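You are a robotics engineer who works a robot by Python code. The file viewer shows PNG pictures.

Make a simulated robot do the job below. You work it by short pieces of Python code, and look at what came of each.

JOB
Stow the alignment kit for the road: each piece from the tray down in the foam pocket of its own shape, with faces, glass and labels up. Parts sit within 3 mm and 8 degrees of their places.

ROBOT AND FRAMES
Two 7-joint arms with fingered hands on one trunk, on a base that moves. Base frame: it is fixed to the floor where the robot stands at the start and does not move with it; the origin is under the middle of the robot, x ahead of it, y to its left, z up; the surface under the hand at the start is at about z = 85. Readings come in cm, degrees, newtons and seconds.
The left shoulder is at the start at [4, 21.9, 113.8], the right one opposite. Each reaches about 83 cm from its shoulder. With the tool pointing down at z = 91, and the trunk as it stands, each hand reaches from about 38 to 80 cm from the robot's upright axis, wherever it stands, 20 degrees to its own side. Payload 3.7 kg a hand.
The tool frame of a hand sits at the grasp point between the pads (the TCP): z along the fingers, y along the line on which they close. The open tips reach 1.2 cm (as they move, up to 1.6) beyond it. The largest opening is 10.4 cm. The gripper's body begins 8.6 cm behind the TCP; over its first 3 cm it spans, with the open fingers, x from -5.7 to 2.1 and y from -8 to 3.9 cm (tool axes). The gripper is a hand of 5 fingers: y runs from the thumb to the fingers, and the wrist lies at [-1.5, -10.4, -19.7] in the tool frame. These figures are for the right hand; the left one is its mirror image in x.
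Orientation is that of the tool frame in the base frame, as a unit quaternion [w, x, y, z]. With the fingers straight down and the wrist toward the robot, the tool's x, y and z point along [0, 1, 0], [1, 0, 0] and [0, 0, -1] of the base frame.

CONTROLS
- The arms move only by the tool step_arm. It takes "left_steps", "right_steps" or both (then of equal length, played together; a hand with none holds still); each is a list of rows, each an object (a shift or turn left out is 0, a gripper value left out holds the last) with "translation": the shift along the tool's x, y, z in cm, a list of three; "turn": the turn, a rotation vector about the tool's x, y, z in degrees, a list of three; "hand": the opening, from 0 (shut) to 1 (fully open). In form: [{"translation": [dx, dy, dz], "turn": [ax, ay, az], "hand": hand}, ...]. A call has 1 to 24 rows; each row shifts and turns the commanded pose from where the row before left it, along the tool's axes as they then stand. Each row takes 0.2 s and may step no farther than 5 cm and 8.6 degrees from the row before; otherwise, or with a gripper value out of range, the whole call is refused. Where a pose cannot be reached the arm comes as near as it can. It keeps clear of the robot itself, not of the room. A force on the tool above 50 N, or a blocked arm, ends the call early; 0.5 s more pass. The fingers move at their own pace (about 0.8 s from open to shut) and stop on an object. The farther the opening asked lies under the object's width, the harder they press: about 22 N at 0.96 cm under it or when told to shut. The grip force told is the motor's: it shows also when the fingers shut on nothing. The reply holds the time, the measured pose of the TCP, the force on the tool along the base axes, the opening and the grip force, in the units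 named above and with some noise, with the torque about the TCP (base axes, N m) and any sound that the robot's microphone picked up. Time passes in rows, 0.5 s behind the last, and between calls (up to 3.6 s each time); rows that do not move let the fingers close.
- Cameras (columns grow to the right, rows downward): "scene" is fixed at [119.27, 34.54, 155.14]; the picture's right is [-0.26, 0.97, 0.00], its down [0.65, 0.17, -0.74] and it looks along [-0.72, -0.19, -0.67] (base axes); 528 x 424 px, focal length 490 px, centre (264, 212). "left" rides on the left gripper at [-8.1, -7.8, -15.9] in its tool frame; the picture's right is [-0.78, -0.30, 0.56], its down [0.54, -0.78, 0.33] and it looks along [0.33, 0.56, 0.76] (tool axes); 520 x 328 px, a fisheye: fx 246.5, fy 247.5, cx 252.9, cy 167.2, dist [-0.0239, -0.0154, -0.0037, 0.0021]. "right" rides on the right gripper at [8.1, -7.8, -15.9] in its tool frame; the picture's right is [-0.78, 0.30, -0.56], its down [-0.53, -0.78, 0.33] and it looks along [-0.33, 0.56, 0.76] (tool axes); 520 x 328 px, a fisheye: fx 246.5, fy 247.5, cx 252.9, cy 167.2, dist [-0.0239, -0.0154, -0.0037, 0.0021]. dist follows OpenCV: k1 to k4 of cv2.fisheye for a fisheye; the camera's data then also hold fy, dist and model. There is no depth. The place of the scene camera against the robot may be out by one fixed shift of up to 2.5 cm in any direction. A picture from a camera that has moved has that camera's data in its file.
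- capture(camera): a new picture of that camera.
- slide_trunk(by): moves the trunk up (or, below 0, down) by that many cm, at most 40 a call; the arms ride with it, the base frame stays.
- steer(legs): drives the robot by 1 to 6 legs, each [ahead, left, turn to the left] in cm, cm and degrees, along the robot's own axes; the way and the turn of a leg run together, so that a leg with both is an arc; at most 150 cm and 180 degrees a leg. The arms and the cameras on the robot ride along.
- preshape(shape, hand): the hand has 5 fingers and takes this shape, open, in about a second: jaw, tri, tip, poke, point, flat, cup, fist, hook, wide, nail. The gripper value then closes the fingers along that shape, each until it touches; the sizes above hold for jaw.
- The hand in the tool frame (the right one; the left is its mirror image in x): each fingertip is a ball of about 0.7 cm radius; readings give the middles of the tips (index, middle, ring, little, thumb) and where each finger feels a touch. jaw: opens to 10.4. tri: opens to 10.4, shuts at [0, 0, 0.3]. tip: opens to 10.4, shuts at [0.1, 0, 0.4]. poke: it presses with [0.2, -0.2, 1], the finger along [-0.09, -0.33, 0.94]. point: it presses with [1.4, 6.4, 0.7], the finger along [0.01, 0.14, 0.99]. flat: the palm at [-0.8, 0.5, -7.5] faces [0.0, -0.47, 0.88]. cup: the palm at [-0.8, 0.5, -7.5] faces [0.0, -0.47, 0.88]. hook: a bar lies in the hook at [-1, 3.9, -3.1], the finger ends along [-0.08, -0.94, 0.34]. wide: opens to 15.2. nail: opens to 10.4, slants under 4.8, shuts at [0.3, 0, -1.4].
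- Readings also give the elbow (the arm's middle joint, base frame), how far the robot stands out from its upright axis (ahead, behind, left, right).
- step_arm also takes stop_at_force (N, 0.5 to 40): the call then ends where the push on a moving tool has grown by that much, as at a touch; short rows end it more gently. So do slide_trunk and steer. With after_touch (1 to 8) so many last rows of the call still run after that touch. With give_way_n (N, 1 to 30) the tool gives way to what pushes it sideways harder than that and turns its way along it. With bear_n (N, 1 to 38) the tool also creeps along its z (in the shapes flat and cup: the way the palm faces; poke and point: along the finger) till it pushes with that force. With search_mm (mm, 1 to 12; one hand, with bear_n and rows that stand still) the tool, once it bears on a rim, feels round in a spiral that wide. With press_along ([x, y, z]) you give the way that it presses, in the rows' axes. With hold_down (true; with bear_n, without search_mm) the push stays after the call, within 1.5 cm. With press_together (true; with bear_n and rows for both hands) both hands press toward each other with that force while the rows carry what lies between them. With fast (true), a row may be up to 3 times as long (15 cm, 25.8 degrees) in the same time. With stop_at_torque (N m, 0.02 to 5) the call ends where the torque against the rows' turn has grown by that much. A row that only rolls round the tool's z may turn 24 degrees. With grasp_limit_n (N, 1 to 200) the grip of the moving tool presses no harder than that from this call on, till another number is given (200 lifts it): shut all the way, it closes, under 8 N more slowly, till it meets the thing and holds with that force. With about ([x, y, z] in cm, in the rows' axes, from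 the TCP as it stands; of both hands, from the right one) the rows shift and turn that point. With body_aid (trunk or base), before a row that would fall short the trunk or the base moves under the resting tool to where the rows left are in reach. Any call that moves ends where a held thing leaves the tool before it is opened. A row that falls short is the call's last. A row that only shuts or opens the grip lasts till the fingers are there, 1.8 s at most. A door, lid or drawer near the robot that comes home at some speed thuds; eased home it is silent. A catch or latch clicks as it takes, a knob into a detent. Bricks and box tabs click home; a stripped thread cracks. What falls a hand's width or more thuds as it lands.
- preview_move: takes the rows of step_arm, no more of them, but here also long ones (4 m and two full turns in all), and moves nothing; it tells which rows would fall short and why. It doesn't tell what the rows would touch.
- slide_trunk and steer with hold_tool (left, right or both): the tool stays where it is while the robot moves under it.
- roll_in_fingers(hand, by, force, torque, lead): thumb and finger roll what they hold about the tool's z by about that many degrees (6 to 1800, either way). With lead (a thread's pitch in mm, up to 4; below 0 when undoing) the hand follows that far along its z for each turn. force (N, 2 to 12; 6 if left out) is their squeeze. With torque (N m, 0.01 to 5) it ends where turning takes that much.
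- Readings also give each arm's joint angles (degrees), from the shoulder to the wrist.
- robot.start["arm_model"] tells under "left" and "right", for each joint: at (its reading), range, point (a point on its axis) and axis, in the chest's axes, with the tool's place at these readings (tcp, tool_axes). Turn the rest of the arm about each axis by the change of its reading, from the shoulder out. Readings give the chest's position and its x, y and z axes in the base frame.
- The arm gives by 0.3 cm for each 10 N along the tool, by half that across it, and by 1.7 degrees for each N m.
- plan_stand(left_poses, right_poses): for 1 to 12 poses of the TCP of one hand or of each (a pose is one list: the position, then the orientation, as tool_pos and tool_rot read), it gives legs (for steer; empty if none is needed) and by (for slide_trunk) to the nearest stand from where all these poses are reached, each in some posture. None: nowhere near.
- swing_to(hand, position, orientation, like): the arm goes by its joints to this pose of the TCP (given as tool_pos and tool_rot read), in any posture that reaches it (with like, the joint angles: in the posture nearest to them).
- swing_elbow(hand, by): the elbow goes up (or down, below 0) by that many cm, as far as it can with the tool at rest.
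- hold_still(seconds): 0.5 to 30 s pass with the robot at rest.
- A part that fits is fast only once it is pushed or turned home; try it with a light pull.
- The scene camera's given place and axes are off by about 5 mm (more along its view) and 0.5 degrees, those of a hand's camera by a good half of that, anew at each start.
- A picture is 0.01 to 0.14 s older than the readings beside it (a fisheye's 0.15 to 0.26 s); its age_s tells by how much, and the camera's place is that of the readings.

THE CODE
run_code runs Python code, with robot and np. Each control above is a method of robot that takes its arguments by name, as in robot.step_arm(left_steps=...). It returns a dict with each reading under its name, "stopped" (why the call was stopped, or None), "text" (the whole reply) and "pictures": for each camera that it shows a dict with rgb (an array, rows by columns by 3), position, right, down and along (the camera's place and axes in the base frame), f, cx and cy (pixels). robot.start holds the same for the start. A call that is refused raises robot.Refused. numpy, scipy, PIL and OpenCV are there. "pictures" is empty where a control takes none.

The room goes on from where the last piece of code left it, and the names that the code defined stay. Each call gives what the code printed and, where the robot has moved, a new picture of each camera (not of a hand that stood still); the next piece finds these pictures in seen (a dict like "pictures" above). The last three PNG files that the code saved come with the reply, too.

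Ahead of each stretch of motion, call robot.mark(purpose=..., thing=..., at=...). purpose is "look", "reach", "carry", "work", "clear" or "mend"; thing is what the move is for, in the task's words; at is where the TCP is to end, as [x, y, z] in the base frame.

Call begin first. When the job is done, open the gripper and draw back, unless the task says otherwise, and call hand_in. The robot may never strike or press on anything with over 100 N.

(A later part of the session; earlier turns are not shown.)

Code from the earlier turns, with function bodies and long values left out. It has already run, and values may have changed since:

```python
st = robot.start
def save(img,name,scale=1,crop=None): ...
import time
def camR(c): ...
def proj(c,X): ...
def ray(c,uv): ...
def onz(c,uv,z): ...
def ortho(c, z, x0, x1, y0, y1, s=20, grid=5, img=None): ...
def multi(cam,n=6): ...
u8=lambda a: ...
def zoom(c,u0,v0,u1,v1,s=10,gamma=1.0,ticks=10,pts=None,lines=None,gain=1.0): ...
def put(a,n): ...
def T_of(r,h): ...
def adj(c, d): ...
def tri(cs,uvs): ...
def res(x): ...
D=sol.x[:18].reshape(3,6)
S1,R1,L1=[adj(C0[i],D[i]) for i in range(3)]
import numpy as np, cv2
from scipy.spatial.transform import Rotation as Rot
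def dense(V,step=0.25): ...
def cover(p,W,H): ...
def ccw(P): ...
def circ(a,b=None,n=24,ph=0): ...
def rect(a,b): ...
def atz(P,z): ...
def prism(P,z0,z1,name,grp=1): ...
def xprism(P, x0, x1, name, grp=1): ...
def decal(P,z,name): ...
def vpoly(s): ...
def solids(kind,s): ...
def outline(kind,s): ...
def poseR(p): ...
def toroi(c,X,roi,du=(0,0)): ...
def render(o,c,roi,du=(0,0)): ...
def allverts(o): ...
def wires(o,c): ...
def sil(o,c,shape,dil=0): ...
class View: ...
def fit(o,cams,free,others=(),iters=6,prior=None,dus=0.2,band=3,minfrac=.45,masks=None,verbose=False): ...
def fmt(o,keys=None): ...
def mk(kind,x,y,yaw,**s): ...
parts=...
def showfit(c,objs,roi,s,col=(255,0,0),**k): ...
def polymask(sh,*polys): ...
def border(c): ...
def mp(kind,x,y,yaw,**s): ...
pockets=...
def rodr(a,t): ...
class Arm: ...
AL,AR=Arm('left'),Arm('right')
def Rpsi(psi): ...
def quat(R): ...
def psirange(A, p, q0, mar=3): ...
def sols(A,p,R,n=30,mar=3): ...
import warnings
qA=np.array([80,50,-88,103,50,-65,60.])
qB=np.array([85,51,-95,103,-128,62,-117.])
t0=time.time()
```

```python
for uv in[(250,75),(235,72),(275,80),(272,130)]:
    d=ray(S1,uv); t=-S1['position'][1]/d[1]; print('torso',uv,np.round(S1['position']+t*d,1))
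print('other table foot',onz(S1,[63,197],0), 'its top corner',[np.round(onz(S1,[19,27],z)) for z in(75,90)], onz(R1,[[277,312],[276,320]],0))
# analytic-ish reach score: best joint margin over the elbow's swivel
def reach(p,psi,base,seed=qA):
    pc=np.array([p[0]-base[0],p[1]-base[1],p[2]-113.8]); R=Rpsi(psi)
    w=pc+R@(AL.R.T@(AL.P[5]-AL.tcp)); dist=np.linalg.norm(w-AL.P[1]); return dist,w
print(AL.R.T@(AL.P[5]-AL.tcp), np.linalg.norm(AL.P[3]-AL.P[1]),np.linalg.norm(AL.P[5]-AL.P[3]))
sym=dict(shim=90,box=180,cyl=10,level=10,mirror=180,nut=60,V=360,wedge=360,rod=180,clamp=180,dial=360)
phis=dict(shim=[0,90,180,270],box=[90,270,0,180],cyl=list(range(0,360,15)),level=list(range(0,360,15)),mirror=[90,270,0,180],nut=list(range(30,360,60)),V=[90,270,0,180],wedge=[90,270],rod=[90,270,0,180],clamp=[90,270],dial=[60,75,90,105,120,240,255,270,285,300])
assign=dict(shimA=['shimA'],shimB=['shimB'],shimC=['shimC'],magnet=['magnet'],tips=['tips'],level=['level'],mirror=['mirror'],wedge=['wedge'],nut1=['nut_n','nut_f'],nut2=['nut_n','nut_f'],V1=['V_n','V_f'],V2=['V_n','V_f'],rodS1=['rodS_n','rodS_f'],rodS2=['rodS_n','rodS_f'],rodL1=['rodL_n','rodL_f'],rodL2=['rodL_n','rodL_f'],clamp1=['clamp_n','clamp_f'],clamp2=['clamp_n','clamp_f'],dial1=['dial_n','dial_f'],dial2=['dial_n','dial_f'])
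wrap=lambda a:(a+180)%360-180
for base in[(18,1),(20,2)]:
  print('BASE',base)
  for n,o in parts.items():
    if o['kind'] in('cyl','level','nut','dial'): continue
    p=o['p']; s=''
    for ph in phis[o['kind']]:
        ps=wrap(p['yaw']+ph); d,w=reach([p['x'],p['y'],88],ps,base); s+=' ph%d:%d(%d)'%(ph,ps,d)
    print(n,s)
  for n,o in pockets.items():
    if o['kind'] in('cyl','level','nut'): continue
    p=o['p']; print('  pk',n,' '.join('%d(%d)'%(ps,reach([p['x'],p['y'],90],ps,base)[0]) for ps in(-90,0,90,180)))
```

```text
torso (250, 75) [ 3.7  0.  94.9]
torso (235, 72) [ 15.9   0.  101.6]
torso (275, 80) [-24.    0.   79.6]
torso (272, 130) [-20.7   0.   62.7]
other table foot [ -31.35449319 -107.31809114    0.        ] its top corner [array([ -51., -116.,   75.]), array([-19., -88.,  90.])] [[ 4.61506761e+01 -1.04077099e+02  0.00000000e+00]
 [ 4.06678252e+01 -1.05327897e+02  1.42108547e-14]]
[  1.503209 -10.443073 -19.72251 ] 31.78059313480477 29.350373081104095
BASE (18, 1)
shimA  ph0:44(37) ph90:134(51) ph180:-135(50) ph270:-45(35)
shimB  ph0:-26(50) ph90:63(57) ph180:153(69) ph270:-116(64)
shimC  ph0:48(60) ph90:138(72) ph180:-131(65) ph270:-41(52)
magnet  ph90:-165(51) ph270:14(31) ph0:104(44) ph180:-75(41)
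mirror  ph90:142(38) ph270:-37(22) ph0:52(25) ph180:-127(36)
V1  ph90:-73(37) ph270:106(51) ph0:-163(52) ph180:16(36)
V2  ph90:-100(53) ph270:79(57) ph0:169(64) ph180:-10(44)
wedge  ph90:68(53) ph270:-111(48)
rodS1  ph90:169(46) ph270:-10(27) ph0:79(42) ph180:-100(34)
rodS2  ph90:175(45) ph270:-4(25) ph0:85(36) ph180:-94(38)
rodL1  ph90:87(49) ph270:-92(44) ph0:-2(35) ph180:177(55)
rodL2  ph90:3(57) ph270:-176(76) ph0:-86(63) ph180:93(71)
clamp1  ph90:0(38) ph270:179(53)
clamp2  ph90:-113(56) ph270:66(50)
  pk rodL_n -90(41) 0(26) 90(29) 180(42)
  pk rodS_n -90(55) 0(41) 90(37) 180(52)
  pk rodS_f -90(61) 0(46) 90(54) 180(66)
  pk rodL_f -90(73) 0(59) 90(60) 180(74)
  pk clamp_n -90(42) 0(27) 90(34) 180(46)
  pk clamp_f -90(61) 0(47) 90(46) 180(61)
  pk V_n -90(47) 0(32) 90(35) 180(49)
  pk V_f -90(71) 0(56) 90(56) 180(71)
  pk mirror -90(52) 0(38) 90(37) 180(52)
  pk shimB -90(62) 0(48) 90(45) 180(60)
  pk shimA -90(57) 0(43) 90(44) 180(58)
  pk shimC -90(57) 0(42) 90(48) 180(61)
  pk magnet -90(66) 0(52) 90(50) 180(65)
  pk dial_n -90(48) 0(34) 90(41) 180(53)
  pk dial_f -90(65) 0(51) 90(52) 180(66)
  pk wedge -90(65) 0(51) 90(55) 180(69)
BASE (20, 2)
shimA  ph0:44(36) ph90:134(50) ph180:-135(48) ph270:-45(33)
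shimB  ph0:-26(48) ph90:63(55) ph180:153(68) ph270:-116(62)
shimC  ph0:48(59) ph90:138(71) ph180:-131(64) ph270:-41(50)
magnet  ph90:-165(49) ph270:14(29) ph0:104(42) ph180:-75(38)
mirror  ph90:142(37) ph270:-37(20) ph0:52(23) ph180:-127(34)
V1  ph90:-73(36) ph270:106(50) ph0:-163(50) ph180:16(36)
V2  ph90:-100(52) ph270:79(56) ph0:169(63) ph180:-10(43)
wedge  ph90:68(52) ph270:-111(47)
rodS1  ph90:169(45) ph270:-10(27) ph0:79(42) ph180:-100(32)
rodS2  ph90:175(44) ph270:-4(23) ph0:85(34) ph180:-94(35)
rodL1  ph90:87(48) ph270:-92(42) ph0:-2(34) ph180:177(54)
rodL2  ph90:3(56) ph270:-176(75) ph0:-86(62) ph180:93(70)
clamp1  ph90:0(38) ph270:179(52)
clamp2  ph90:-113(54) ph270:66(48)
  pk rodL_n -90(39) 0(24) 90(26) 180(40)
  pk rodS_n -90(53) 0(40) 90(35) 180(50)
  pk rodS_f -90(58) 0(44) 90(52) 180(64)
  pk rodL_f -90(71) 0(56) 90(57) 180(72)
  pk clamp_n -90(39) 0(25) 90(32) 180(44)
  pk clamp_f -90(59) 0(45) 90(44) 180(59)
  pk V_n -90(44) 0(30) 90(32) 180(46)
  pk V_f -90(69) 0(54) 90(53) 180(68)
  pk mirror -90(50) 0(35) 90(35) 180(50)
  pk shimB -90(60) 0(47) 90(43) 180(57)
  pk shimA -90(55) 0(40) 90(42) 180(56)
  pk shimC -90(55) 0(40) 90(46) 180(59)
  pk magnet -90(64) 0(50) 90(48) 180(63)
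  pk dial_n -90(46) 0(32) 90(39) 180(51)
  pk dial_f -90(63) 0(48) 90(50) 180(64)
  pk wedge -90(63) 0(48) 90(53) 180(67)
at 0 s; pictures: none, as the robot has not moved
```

```python
from scipy.spatial.transform import Slerp
cmd={h:T_of(st,h) for h in('left','right')}
LOG=[]
def psi_of(R): return np.degrees(np.arctan2(R[1,1],R[0,1]))
def rows_from(start,poses,hands=None):
    p,R=start; rows=[]
    for i,(q,Q) in enumerate(poses):
        r=dict(translation=[float(v) for v in R.T@(q-p)],turn=[float(v) for v in np.degrees(Rot.from_matrix(R.T@Q).as_rotvec())])
        if hands is not None and hands[i] is not None: r['hand']=float(hands[i])
        rows.append(r); p,R=q,Q
    return rows
def brief(r,h='left'):
    p,R=T_of(r,h); pc,Rc=cmd[h]
    print('t=%.1f'%r['t'],'stop=',r['stopped'],'pos',np.round(p,2),'psi %.2f'%psi_of(R),'err',np.round(p-pc,2),np.round(np.degrees(Rot.from_matrix(R@Rc.T).as_rotvec()),2),'F',r[h+'_wrist_force'],'gap',r[h+'_finger_gap'],'grip',r[h+'_gripper_force'])
    print('   q',r[h+'_joint angles'],'tips',r[h+'_fingertips'])
    base=set(st.keys())
    ex={k:v for k,v in r.items() if k not in base}
    if ex: print('   ',ex)
def ease(n):
    # trapezoid speed, returns fractions 0..1 (n values)
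    k=np.arange(n)+.5; a=min(2.5,n/2); v=np.minimum(np.minimum(k/a,(n-k)/a),1); return np.cumsum(v)/v.sum()
def line(start,p1,R1,vmax=4.5,wmax=8.0,nmin=1):
    p,R=start; rv=Rot.from_matrix(R.T@R1).as_rotvec(); d=np.linalg.norm(p1-p); a=np.degrees(np.linalg.norm(rv))
    for n in range(nmin,60):
        f=ease(n); m=np.diff(np.r_[0,f]).max()
        if m*d<=vmax and m*a<=wmax: break
    return [(p+(p1-p)*u,R@Rot.from_rotvec(rv*u).as_matrix()) for u in f]
tgt=np.array([36,-46,112.]); ps=line(cmd['right'],tgt,Rpsi(45)); rows=rows_from(cmd['right'],ps)
pv=robot.preview_move(right_steps=rows); print(pv['text'])
if 'every row' in pv['text']:
    robot.mark(purpose='clear',thing='the idle right hand, out of the way of the tray',at=tgt.tolist())
    r=robot.step_arm(right_steps=rows); cmd['right']=ps[-1]; brief(r,'right'); LOG.append(r)
    print(r['text'])
    robot.mark(purpose='reach',thing='the tray and the foam case',at=[63.2,35,109.9])
    r=robot.steer(legs=[[19,2,0]]); LOG.append(r); print(r['text'])
```

```text
right hand would fall short: row 8, 9, 10, 11 (row 8: joint 7 at its end (1 is at the shoulder); short by 1.8 cm and 2.0 degrees; another posture of the arm reaches the last pose; with body_aid the robot looks for a place from which the rows are in reach)
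right fingertips at the last pose, as now bent (base frame): [[39.4, -41.7, 111.8], [40.7, -42.8, 111.7], [41.9, -44.0, 112.1], [42.8, -45.2, 114.0], [31.6, -50.4, 111.8]]
at 0 s; pictures: scene
```

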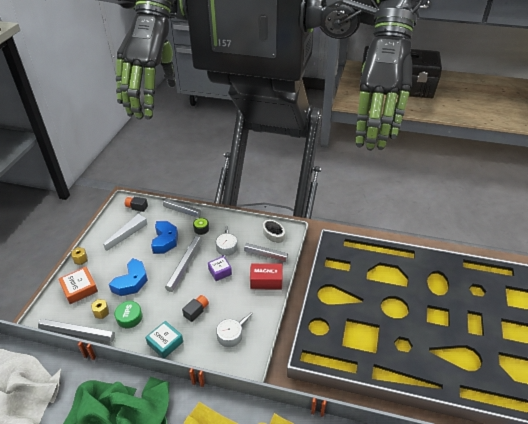

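```python
for tg,a in(([44,-45,112.],25),([46,-45,112.],15),([44,-45,112.],0)):
    tgt=np.array(tg); ps=line(cmd['right'],tgt,Rpsi(a)); rows=rows_from(cmd['right'],ps)
    pv=robot.preview_move(right_steps=rows); print(tg,a,pv['text'][:150])
    if 'every row' in pv['text']: break
if 'every row' in pv['text']:
    robot.mark(purpose='clear',thing='the idle right hand, out of the way of the tray',at=tgt.tolist())
    r=robot.step_arm(right_steps=rows); cmd['right']=ps[-1]; brief(r,'right'); LOG.append(r)
    print(r['text'])
    robot.mark(purpose='reach',thing='the tray and the foam case',at=[63.2,35,109.9])
    r=robot.steer(legs=[[19,2,0]]); LOG.append(r); print(r['text'])
```

```text
[44, -45, 112.0] 25 right hand would fall short: row 9, 10, 11, 12 (row 9: joint 7 at its end (1 is at the shoulder); short by 0.4 cm and 0.0 degrees; another posture of 
[46, -45, 112.0] 15 right hand would fall short: row 10, 11, 12 (row 10: joint 7 at its end (1 is at the shoulder); short by 0.8 cm and 0.0 degrees; another posture of th
[44, -45, 112.0] 0 every row is in reach
right fingertips at the last pose, as now bent (base frame): [[49.5, -44.6, 111.8], [49.6, -46.3, 111.7], [49.6, -48.0, 112.1], 
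t=3.5 stop= None pos [ 43.67 -45.28 111.76] psi 0.00 err [-0.33 -0.28 -0.24] [0.08 0.24 0.  ] F [0.4, -0.3, 0.4] gap 10.35 grip 0.0
   q [110.5, 83.2, -77.7, 100.0, -92.6, 86.5, -163.3] tips [[0.52, 5.88, 0.25], [-1.13, 5.84, 0.38], [-2.8, 5.95, 0.1], [-4.34, 5.72, -1.86], [0.0, -5.95, 0.19]]
    {"right joints allow a turn about the tool's z of": [120.0, 0.0]}
t: 3.5
left_tool_pos: [44.23, 32.93, 109.99]
left_tool_rot: [0.0, 0.706, 0.708, -0.001]
left_wrist_force: [0.6, -0.5, -0.4]
left_moment: [0.0, 0.0, 0.01]
left_finger_gap: 10.35
left_gripper_force: 0.0
left_shape: jaw
left_fingertips: [[-0.62, 5.79, 0.12], [1.13, 5.86, 0.41], [2.8, 5.96, 0.03], [4.3, 5.74, -1.85], [0.07, -5.92, 0.13]]
left_joint angles: [-9.7, 118.4, 25.0, 115.5, 98.0, -59.7, 40.6]
left_elbow: [8.58, 49.35, 128.81]
right_tool_pos: [43.67, -45.28, 111.76]
right_tool_rot: [-0.002, 0.707, 0.707, -0.001]
right_wrist_force: [0.4, -0.3, 0.4]
right_moment: [0.03, 0.01, -0.01]
right_finger_gap: 10.35
right_gripper_force: 0.0
right_shape: jaw
right_fingertips: [[0.52, 5.88, 0.25], [-1.13, 5.84, 0.38], [-2.8, 5.95, 0.1], [-4.34, 5.72, -1.86], [0.0, -5.95, 0.19]]
right_joint angles: [110.5, 83.2, -77.7, 100.0, -92.6, 86.5, -163.3]
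right_elbow: [9.14, -53.31, 115.75]
right joints allow a turn about the tool's z of: [120.0, 0.0]
trunk travel left (down, up): [-37.5, 9.6]
robot x, y, heading: [0.17, -0.25, 0.1]
stands out: [51.8, 36.0, 57.2, 59.2]
chest position: [0.15, -0.03, 113.75]
chest axes: [[1.0, 0.0, -0.0007], [0.0, 1.0, 0.0004], [0.0007, -0.0004, 1.0]]
t: 5.6
left_tool_pos: [63.02, 34.88, 109.91]
left_tool_rot: [-0.001, 0.707, 0.707, -0.002]
left_wrist_force: [0.6, -0.5, 0.0]
left_moment: [0.02, 0.0, 0.01]
left_finger_gap: 10.35
left_gripper_force: 0.1
left_shape: jaw
left_fingertips: [[-0.62, 5.79, 0.12], [1.13, 5.86, 0.41], [2.8, 5.96, 0.03], [4.3, 5.74, -1.85], [0.07, -5.92, 0.13]]
left_joint angles: [-9.8, 118.4, 25.1, 115.5, 98.1, -59.6, 40.6]
left_elbow: [26.88, 51.56, 128.89]
right_tool_pos: [62.53, -43.25, 111.92]
right_tool_rot: [-0.001, 0.707, 0.707, 0.0]
right_wrist_force: [-0.5, -1.1, -0.3]
right_moment: [0.0, 0.01, 0.0]
right_finger_gap: 10.37
right_gripper_force: 0.1
right_shape: jaw
right_fingertips: [[0.52, 5.88, 0.25], [-1.13, 5.84, 0.38], [-2.8, 5.95, 0.1], [-4.34, 5.72, -1.86], [0.0, -5.95, 0.19]]
right_joint angles: [110.4, 83.3, -77.6, 100.2, -92.6, 86.2, -163.2]
right_elbow: [27.82, -51.3, 116.04]
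trunk travel left (down, up): [-37.5, 9.7]
robot x, y, heading: [18.72, 2.19, -0.1]
stands out: [51.9, 36.0, 57.2, 59.2]
chest position: [18.75, 1.95, 113.73]
chest axes: [[1.0, 0.0, -0.0017], [0.0, 1.0, 0.0003], [0.0017, -0.0003, 1.0]]
at 6 s; pictures: scene, right, left
```

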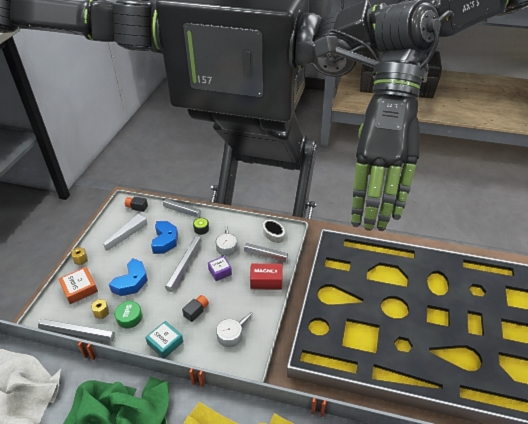

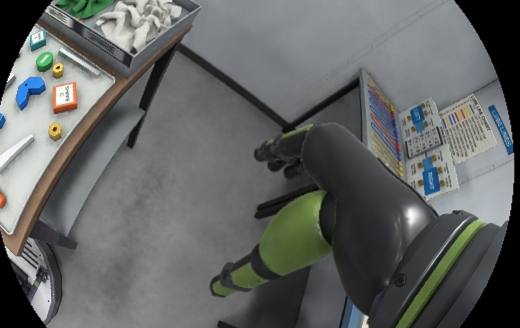

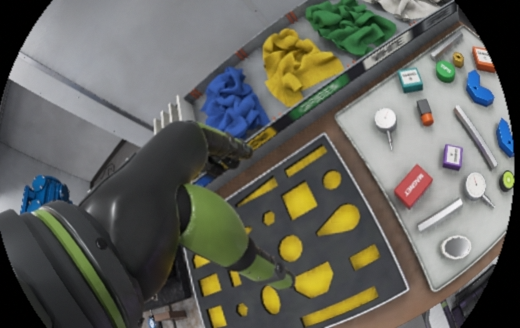

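```python
for r in [st]+LOG:
    for h,c in r['pictures'].items():
        if h=='scene': continue
        p,R=T_of(r,h); print(r['t'],h,c['position'],c['along'],np.round((c['position']-p)@R,2),np.round(c['along']@R,4))
for h in('left','right'):
    c=seen[h]; print('seen',h,c['position'],c['along'])
L2,_=multi('left',5); R2,_=multi('right',5); S2,_=multi('scene',2)
for c in L2['all']: print(c['position'],c['right'],c['along'],c['age_s'])
L2a=adj(L2,D[2]); R2a=adj(R2,D[1]); L2a['psf']=.8; R2a['psf']=.6
put(showfit(L2a,list(pockets.values())+list(parts.values()),(170,20,520,328),3.8),'a.png')
put(showfit(R2a,list(parts.values()),(0,0,220,260),4.5),'b.png')
```

```text
0.0 right [ 37.51   2.93 126.04] [ 0.5531 -0.3344 -0.7631] [  8.02  -7.93 -15.85] [-0.3344  0.5553  0.7615]
0.0 left [ 36.67  25.01 125.97] [ 0.5561  0.3329 -0.7616] [ -8.04  -7.51 -16.05] [0.3335 0.557  0.7607]
seen left [ 55.4   26.7  126.02] [ 0.5533  0.3353 -0.7625]
seen right [ 54.69 -35.12 127.82] [ 0.5553 -0.3348 -0.7614]
[ 55.4   26.7  126.02] [-0.2954 -0.777  -0.5559] [ 0.5533  0.3353 -0.7625] 0.191
[ 55.4   26.7  126.02] [-0.2954 -0.777  -0.5559] [ 0.5533  0.3353 -0.7625] 0.191
[ 55.4   26.7  126.02] [-0.2954 -0.777  -0.5559] [ 0.5533  0.3353 -0.7625] 0.191
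[ 55.4   26.7  126.02] [-0.2954 -0.777  -0.5559] [ 0.5533  0.3353 -0.7625] 0.191
[ 55.4   26.7  126.02] [-0.2954 -0.777  -0.5559] [ 0.5533  0.3353 -0.7625] 0.191
at 6 s; pictures: a.png, b.png
```

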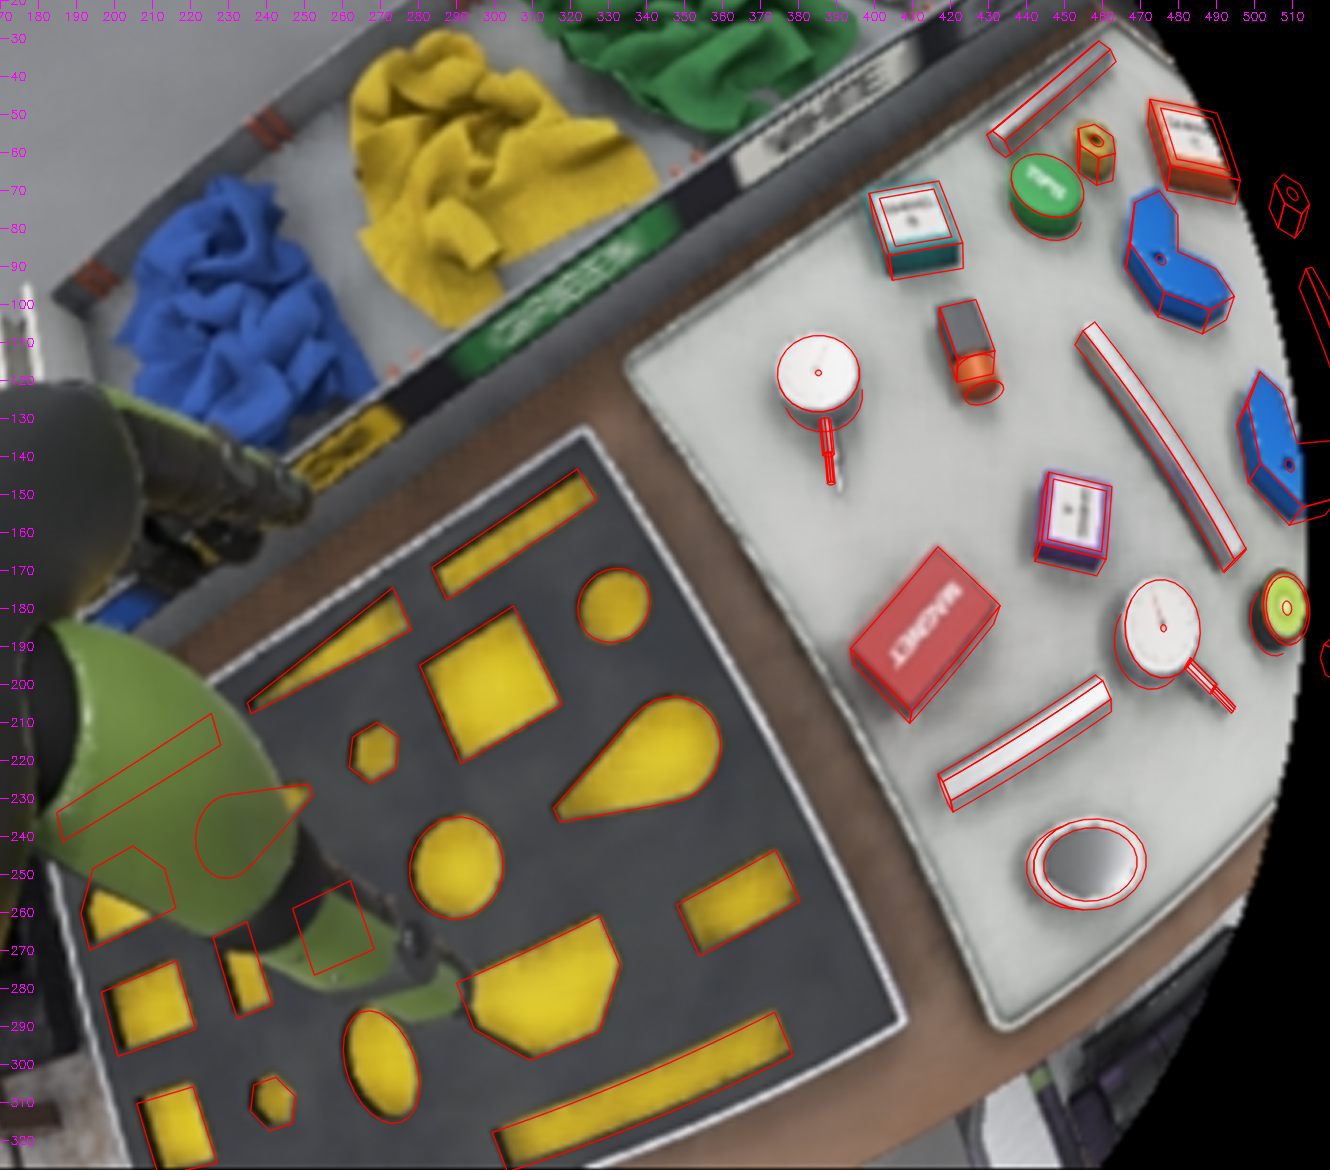

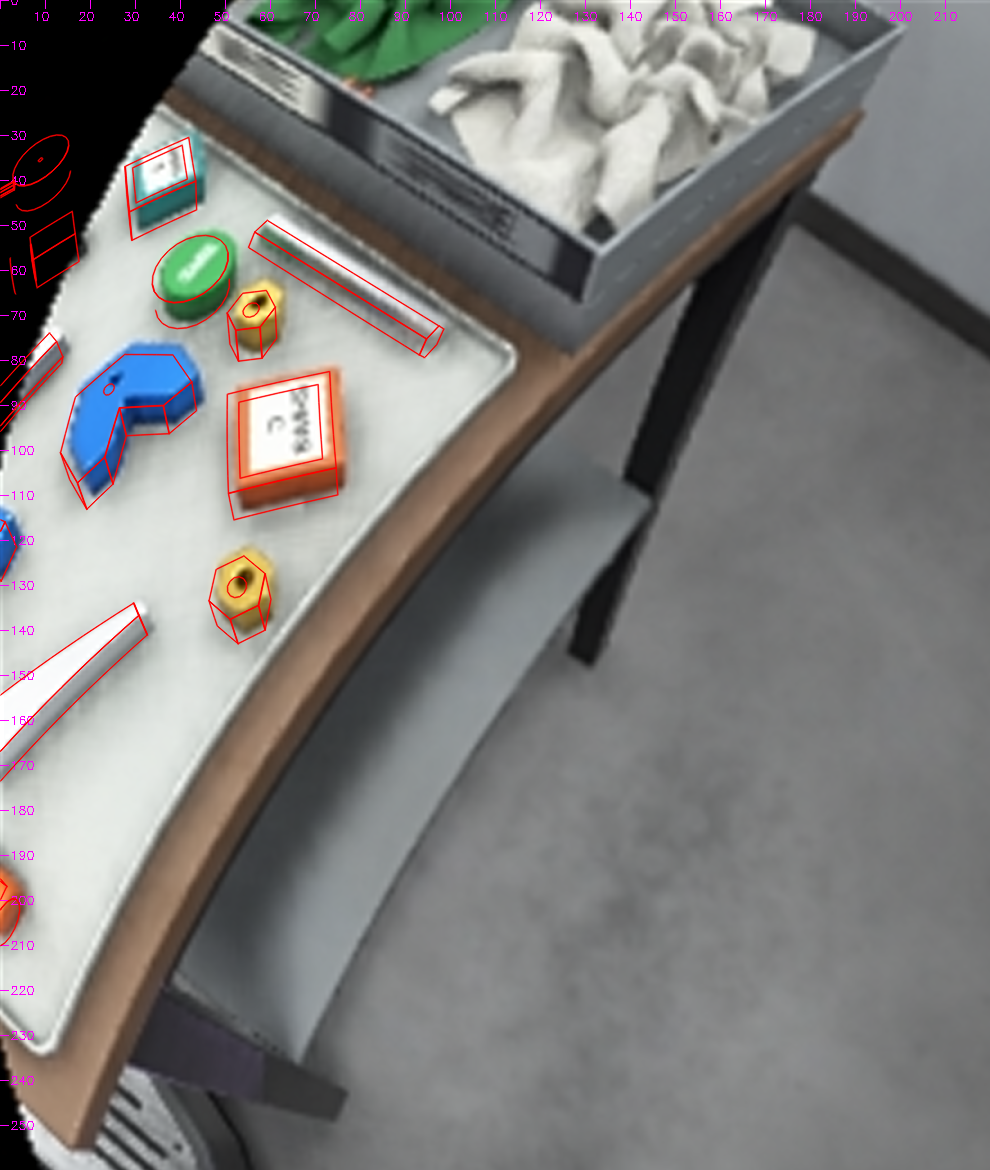

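```python
robot.mark(purpose='reach',thing='the first piece of the kit',at=[63.0,34.9,109.9])
r=robot.preshape(shape='tri',hand='left'); LOG.append(r); print(r['text'])
L3,_=multi('left',5); print(L3['position'],L3['along'])
S3,_=multi('scene',1)
put(zoom(L3,0,80,400,328,3.2,ticks=20,gamma=.8),'a.png'); put(zoom(S3,330,80,450,250,6,gamma=.8),'b.png')
```

```text
t: 6.5
left_tool_pos: [62.91, 34.84, 110.04]
left_tool_rot: [-0.001, 0.707, 0.707, -0.001]
left_wrist_force: [0.0, 0.4, 0.6]
left_moment: [0.0, 0.04, -0.02]
left_finger_gap: 10.2
left_gripper_force: 0.0
left_shape: tri
left_fingertips: [[-0.87, 5.78, 0.33], [0.85, 5.9, 0.32], [2.56, -0.61, -5.33], [3.71, -0.95, -5.61], [-0.02, -5.95, 0.19]]
left_joint angles: [-9.7, 118.4, 25.0, 115.5, 98.0, -59.7, 40.6]
left_elbow: [27.18, 51.44, 129.04]
right_tool_pos: [62.34, -43.26, 111.99]
right_tool_rot: [0.0, 0.707, 0.707, 0.0]
right_wrist_force: [0.3, -0.7, -0.6]
right_moment: [0.0, 0.0, 0.02]
right_finger_gap: 10.37
right_gripper_force: 0.1
right_shape: jaw
right_fingertips: [[0.52, 5.88, 0.25], [-1.13, 5.84, 0.38], [-2.8, 5.95, 0.1], [-4.34, 5.72, -1.86], [0.0, -5.95, 0.19]]
right_joint angles: [110.5, 83.3, -77.6, 100.2, -92.6, 86.2, -163.2]
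right_elbow: [27.82, -51.3, 116.04]
trunk travel left (down, up): [-37.5, 9.7]
robot x, y, heading: [18.71, 2.2, -0.1]
stands out: [51.8, 36.0, 57.2, 59.2]
chest position: [18.71, 2.01, 113.69]
chest axes: [[1.0, 0.0, -0.0006], [0.0, 1.0, 0.0004], [0.0006, -0.0004, 1.0]]
[ 55.25  26.82 125.94] [ 0.5552  0.3342 -0.7617]
at 7 s; pictures: scene, a.png, b.png
```

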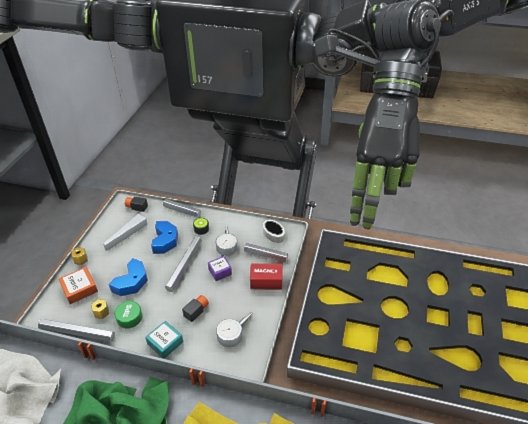

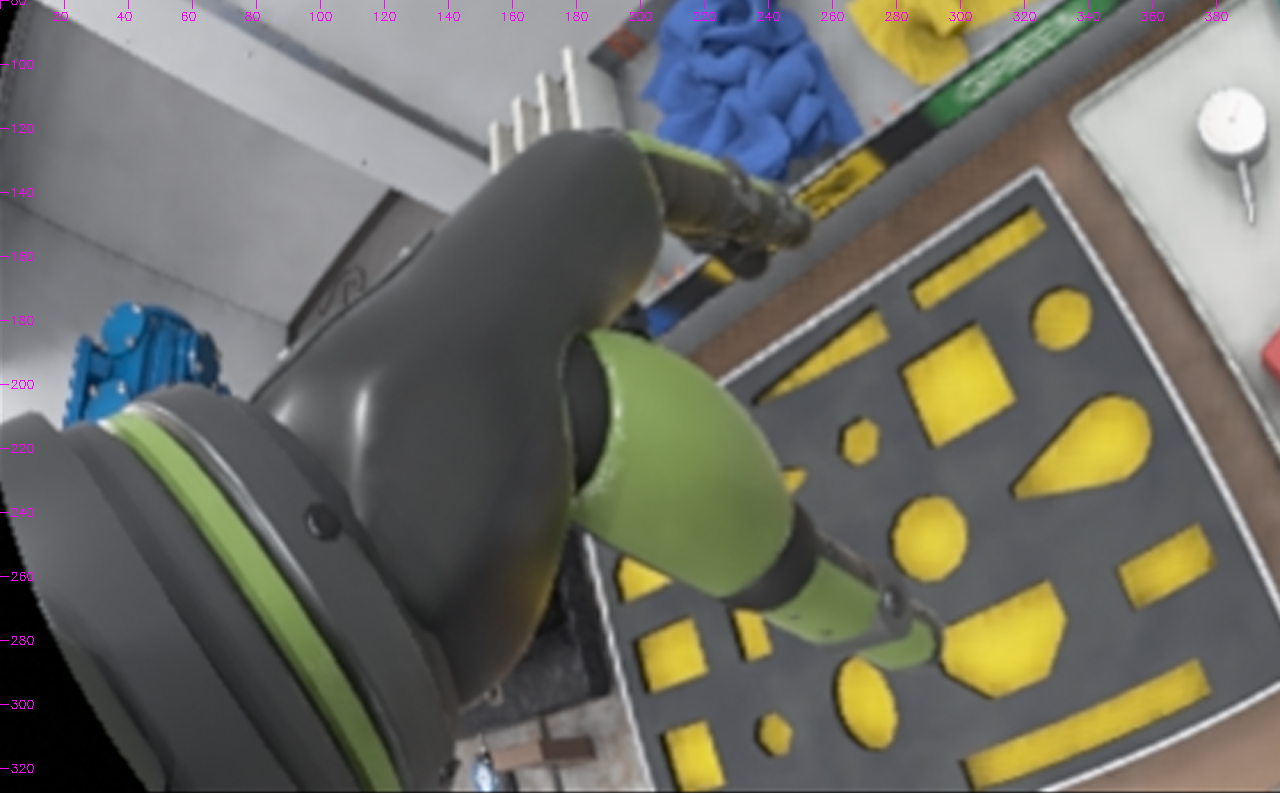

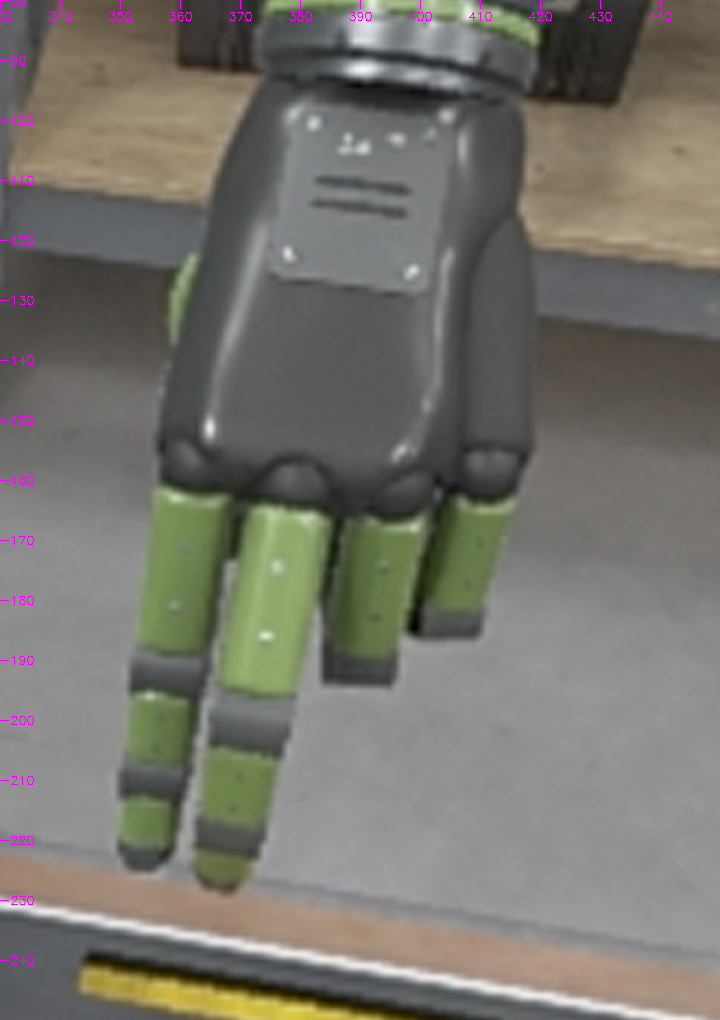

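```python
BASE=np.array([18.72,2.05,113.75])
def foot(o,p=None):
    p=p or o['p']; R,t=poseR(p); k=o['kind']
    if k=='V' and not o.get('pocket'): P=vpoly(p)
    elif k=='dial' and not o.get('pocket'):
        c_=circ(p['a']/2)[1:]; P=np.vstack([[p['l'],-.25],[p['l'],.25],[p['a']/2,.28],c_,[p['a']/2,-.28]])
    else: P=outline(k,p)
    return (atz(P,0)@R.T+t)[:,:2].astype(np.float32)
def sdist(P,q): return -cv2.pointPolygonTest(P,(float(q[0]),float(q[1])),True)
def contacts(o,phi,off):
    # ball centres (part frame) of the two fingers and the thumb when they touch
    P=foot(o,{**o['p'],'x':0,'y':0,'yaw':0}); u=np.array([np.cos(np.radians(phi)),np.sin(np.radians(phi))]); v=np.array([-u[1],u[0]]); out=[]
    for sx,sg in((-.86,1),(.86,1),(0,-1)):
        s=7.
        while s>-3 and sdist(P,np.array(off)+v*sx+u*s*sg)>.7: s-=.02
        out.append(s)
    return out,u,v
def grasp(o,phi,off=(0,0)):
    (a,b,c),u,v=contacts(o,phi,off); f=max(a,b); cen=np.array(off)+u*(f-c)/2
    return dict(phi=phi,cen=cen,w=f+c-1.4,skew=a-b)
def discs(p,g,extra):
    R,t=poseR(p); c=(R@np.r_[g['cen'],0]+t)[:2]; a=np.radians(p['yaw']+g['phi']); u=np.array([np.cos(a),np.sin(a)]); v=np.array([-u[1],u[0]]); s=g['w']/2+.7+extra/2
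    return c,[(c+v*sx+u*sg*(s+e),rr) for sx,sg in((-.86,1),(.86,1),(0,-1)) for e,rr in((0,.75),(.45,.85))]
_pr={}
def prange(xy,z=88.5):
    k=(round(xy[0]/1.5),round(xy[1]/1.5))
    if k not in _pr:
        pc=np.r_[xy,z]-BASE; ok=[]; c0=np.degrees(np.arctan2(pc[1]-21.8,pc[0]-4)); 
        for start in(c0,c0-60,c0+60):
            q,e=AL.ik(pc,Rpsi(start),qA,null=.1,mar=5)
            if e<.1: break
        for sg in(-1,1):
            qq=q;a=start
            while abs(a-c0)<170:
                q2,e=AL.ik(pc,Rpsi(a),qq,iters=25,mar=6,null=.05)
                d=np.linalg.norm(pc+Rpsi(a)@[1.5,-10.44,-19.72]-AL.P[1])
                if e<.1 and 21<d<58.5: ok.append(a); qq=q2
                a+=sg*8
        _pr[k]=np.array(ok)
    return _pr[k]
def okpsi(xy,ps): 
    a=prange(xy); return len(a)>0 and np.abs(a-ps).min()<=4.5
opts={}
t0=time.time()
for n,o in parts.items():
    k=o['kind']; L_=[]
    for ph in phis[k]:
        if k=='rod' and ph in(0,180) and o['p']['a']>10: continue
        off=(0,0)
        if k=='wedge': off=(-1.0,0)
        if k=='clamp': off=(-.7,0)
        if k=='V' and ph in(0,180): off=(0,1.0)
        g=grasp(o,ph,off); c,dp=discs(o['p'],g,1.2); ps=wrap(o['p']['yaw']+ph)
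        if not okpsi(c,ps) or abs(ps)>125: continue
        cp={m:min(sdist(foot(q),d)-rr for d,rr in dp) for m,q in parts.items() if m!=n}
        rim=min(min(d[0]-46.9,82.9-d[0],d[1]+17.9,24.2-d[1])-.5 for d,rr in dp[::2])
        for pk in assign[n]:
            K=pockets[pk]['p']
            for j in range(int(360/sym[k])):
                if sym[k]==10 and j%3: continue
                yaw=(K['yaw']+j*sym[k]) if sym[k]!=10 else j*10-ph
                pt={**o['p'],'x':K['x'],'y':K['y'],'yaw':yaw}; c2,dq=discs(pt,g,.8); ps2=wrap(yaw+ph)
                if abs(ps2)>125 or not okpsi(c2,ps2): continue
                cq={m:min(sdist(foot(q),d)-rr+.15 for d,rr in dq) for m,q in pockets.items() if m!=pk}
                L_.append(dict(n=n,pk=pk,g=g,ps=ps,ps2=ps2,yaw=yaw,cp={m:v for m,v in cp.items() if v<.8},cq={m:v for m,v in cq.items() if v<.8},rim=rim))
    opts[n]=L_
    if k not in('cyl','level','nut','dial'):
        for q in L_: print(n,q['pk'],'phi',q['g']['phi'],'w%.1f'%q['g']['w'],'%d->%d'%(q['ps'],q['ps2']),'rim%.1f'%q['rim'],{m:round(v,1) for m,v in q['cp'].items()},{m:round(v,1) for m,v in q['cq'].items()})
    else: print(n,len(L_))
print(time.time()-t0)
```

```text
shimA shimA phi 0 w3.2 44->0 rim9.8 {} {'mirror': 0.5}
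shimA shimA phi 0 w3.2 44->90 rim9.8 {} {'clamp_f': 0.8}
shimA shimA phi 0 w3.2 44->-89 rim9.8 {} {'clamp_f': 0.8}
shimA shimA phi 270 w3.2 -45->-89 rim10.4 {} {'clamp_f': 0.8}
shimA shimA phi 270 w3.2 -45->0 rim10.4 {} {'mirror': 0.5}
shimA shimA phi 270 w3.2 -45->90 rim10.4 {} {'clamp_f': 0.8}
shimB shimB phi 0 w4.1 -26->0 rim-0.4 {} {'rodS_n': 0.6}
shimB shimB phi 0 w4.1 -26->90 rim-0.4 {} {}
shimB shimB phi 90 w4.1 63->90 rim0.7 {} {}
shimB shimB phi 90 w4.1 63->0 rim0.7 {} {'rodS_n': 0.6}
shimC shimC phi 270 w5.1 -41->-89 rim2.2 {} {'nut_f': 0.3, 'level': 0.4}
shimC shimC phi 270 w5.1 -41->0 rim2.2 {} {'rodS_f': 0.1}
shimC shimC phi 270 w5.1 -41->90 rim2.2 {} {'nut_f': 0.6, 'level': 0.3}
magnet magnet phi 270 w3.7 14->0 rim2.0 {} {'V_f': 0.6}
magnet magnet phi 180 w5.7 -75->90 rim-0.4 {} {}
tips 99
level 108
mirror mirror phi 0 w5.3 52->0 rim0.8 {} {'shimA': 0.7}
nut1 18
nut2 27
V1 V_n phi 90 w3.7 -73->0 rim9.4 {'rodL1': 0.7} {'rodL_n': 0.4}
V1 V_n phi 180 w6.9 16->90 rim6.1 {} {}
V2 V_n phi 90 w3.7 -100->0 rim11.0 {} {'rodL_n': 0.4}
V2 V_n phi 180 w7.0 -10->90 rim8.6 {'nut2': 0.7} {}
wedge wedge phi 270 w1.8 -111->0 rim5.2 {} {}
rodS1 rodS_n phi 270 w1.6 -10->0 rim-0.9 {} {}
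rodS1 rodS_f phi 270 w1.6 -10->0 rim-0.9 {} {}
rodS1 rodS_n phi 180 w8.4 -100->-89 rim-0.6 {} {}
rodS1 rodS_n phi 180 w8.4 -100->90 rim-0.6 {} {}
rodS1 rodS_f phi 180 w8.4 -100->90 rim-0.6 {} {'wedge': 0.1}
rodS2 rodS_n phi 180 w8.4 -94->-89 rim-0.1 {'dial1': -1.0} {}
rodS2 rodS_n phi 180 w8.4 -94->90 rim-0.1 {'dial1': -1.0} {}
rodS2 rodS_f phi 180 w8.4 -94->90 rim-0.1 {'dial1': -1.0} {'wedge': 0.1}
rodL1 rodL_n phi 90 w1.8 87->0 rim14.8 {} {'V_n': 0.4}
rodL1 rodL_f phi 90 w1.8 87->0 rim14.8 {} {}
rodL1 rodL_n phi 270 w1.8 -92->0 rim14.6 {} {'V_n': 0.4}
rodL1 rodL_f phi 270 w1.8 -92->0 rim14.6 {} {}
rodL2 rodL_n phi 90 w1.9 3->0 rim-1.2 {'nut2': 0.7} {'V_n': 0.3}
rodL2 rodL_f phi 90 w1.9 3->0 rim-1.2 {'nut2': 0.7} {}
clamp1 clamp_n phi 90 w2.0 0->0 rim0.5 {'wedge': 0.1} {}
clamp1 clamp_f phi 90 w2.0 0->90 rim0.5 {'wedge': 0.1} {}
clamp2 clamp_n phi 90 w2.0 -113->0 rim8.7 {} {}
clamp2 clamp_f phi 90 w2.0 -113->90 rim8.7 {} {}
clamp2 clamp_n phi 270 w2.0 66->0 rim7.9 {} {}
clamp2 clamp_f phi 270 w2.0 66->90 rim7.9 {} {}
dial1 5
dial2 7
35.1357364654541
at 7 s; pictures: none, as the robot has not moved
```

```python
o=parts['shimA']; ps=o['p']['yaw']; tg=np.array([o['p']['x'],o['p']['y'],98.])
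for a in(ps,ps-90):
    q,e=AL.ik(tg-BASE,Rpsi(a),qA,null=.1,mar=5); print(a,np.round(q),e,np.round(AL.fk(q,True)[2][3]+BASE))
a=ps-90
q,e=AL.ik(tg-BASE,Rpsi(a),qA,null=.1,mar=5)
q0=np.array(r['left_joint angles'])
for u in np.linspace(0,1,9):
    p_,R_,Ps,_=AL.fk(q0+(q-q0)*u,True); print(np.round(p_+BASE),np.round(R_[:,2],2),np.round(Ps[3]+BASE))
```

```text
44.12615518692222 [ 110.   21. -104.  113.   77. -103.  132.] 0.002932995550155494 [ 51.  34. 124.]
-45.87384481307778 [ 82.  48. -73. 119.  75. -69.  26.] 0.0008117131883452497 [ 45.  46. 111.]
[ 63.  35. 110.] [ 0.  0. -1.] [ 27.  51. 129.]
[ 61.  39. 108.] [ 0.02 -0.07 -1.  ] [ 24.  54. 125.]
[ 61.  40. 105.] [ 0.02 -0.16 -0.99] [ 23.  55. 120.]
[ 61.  39. 102.] [ 0.   -0.24 -0.97] [ 24.  56. 115.]
[ 62.  35. 100.] [-0.03 -0.29 -0.96] [ 27.  55. 111.]
[63. 29. 98.] [-0.06 -0.3  -0.95] [ 31.  54. 109.]
[64. 22. 98.] [-0.08 -0.25 -0.96] [ 36.  52. 108.]
[64. 16. 98.] [-0.07 -0.15 -0.99] [ 41.  49. 109.]
[63. 11. 98.] [-0. -0. -1.] [ 45.  46. 111.]
at 7 s; pictures: none, as the robot has not moved
```

```python
robot.mark(purpose='reach',thing='SHIMS A box',at=[float(tg[0]),float(tg[1]),87.4])
r=robot.swing_to(hand='left',position=tg.tolist(),orientation=quat(Rpsi(a)),like=q.tolist()); LOG.append(r)
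cmd['left']=(tg.copy(),Rpsi(a)); brief(r); print(r['chest position'],r['left_elbow'])
L4,_=multi('left',4); L4['read']=r; L4a=adj(L4,D[2]); L4a['psf']=.8
put(showfit(L4a,list(pockets.values())+list(parts.values()),(100,0,520,328),3.2),'a.png')
```

```text
t=10.7 stop= None pos [62.94 11.24 98.04] psi -45.59 err [0.09 0.03 0.04] [0.06 0.15 0.29] F [1.3, 0.4, -0.2] gap 10.2 grip 0.0
   q [80.2, 47.4, -70.4, 119.2, 74.5, -70.4, 26.0] tips [[-0.87, 5.78, 0.33], [0.85, 5.9, 0.32], [2.52, -0.67, -5.59], [3.61, -0.76, -6.24], [-0.02, -5.95, 0.19]]
[18.83, 1.79, 113.96] [45.49, 45.93, 110.83]
at 11 s; pictures: scene, left, a.png
```

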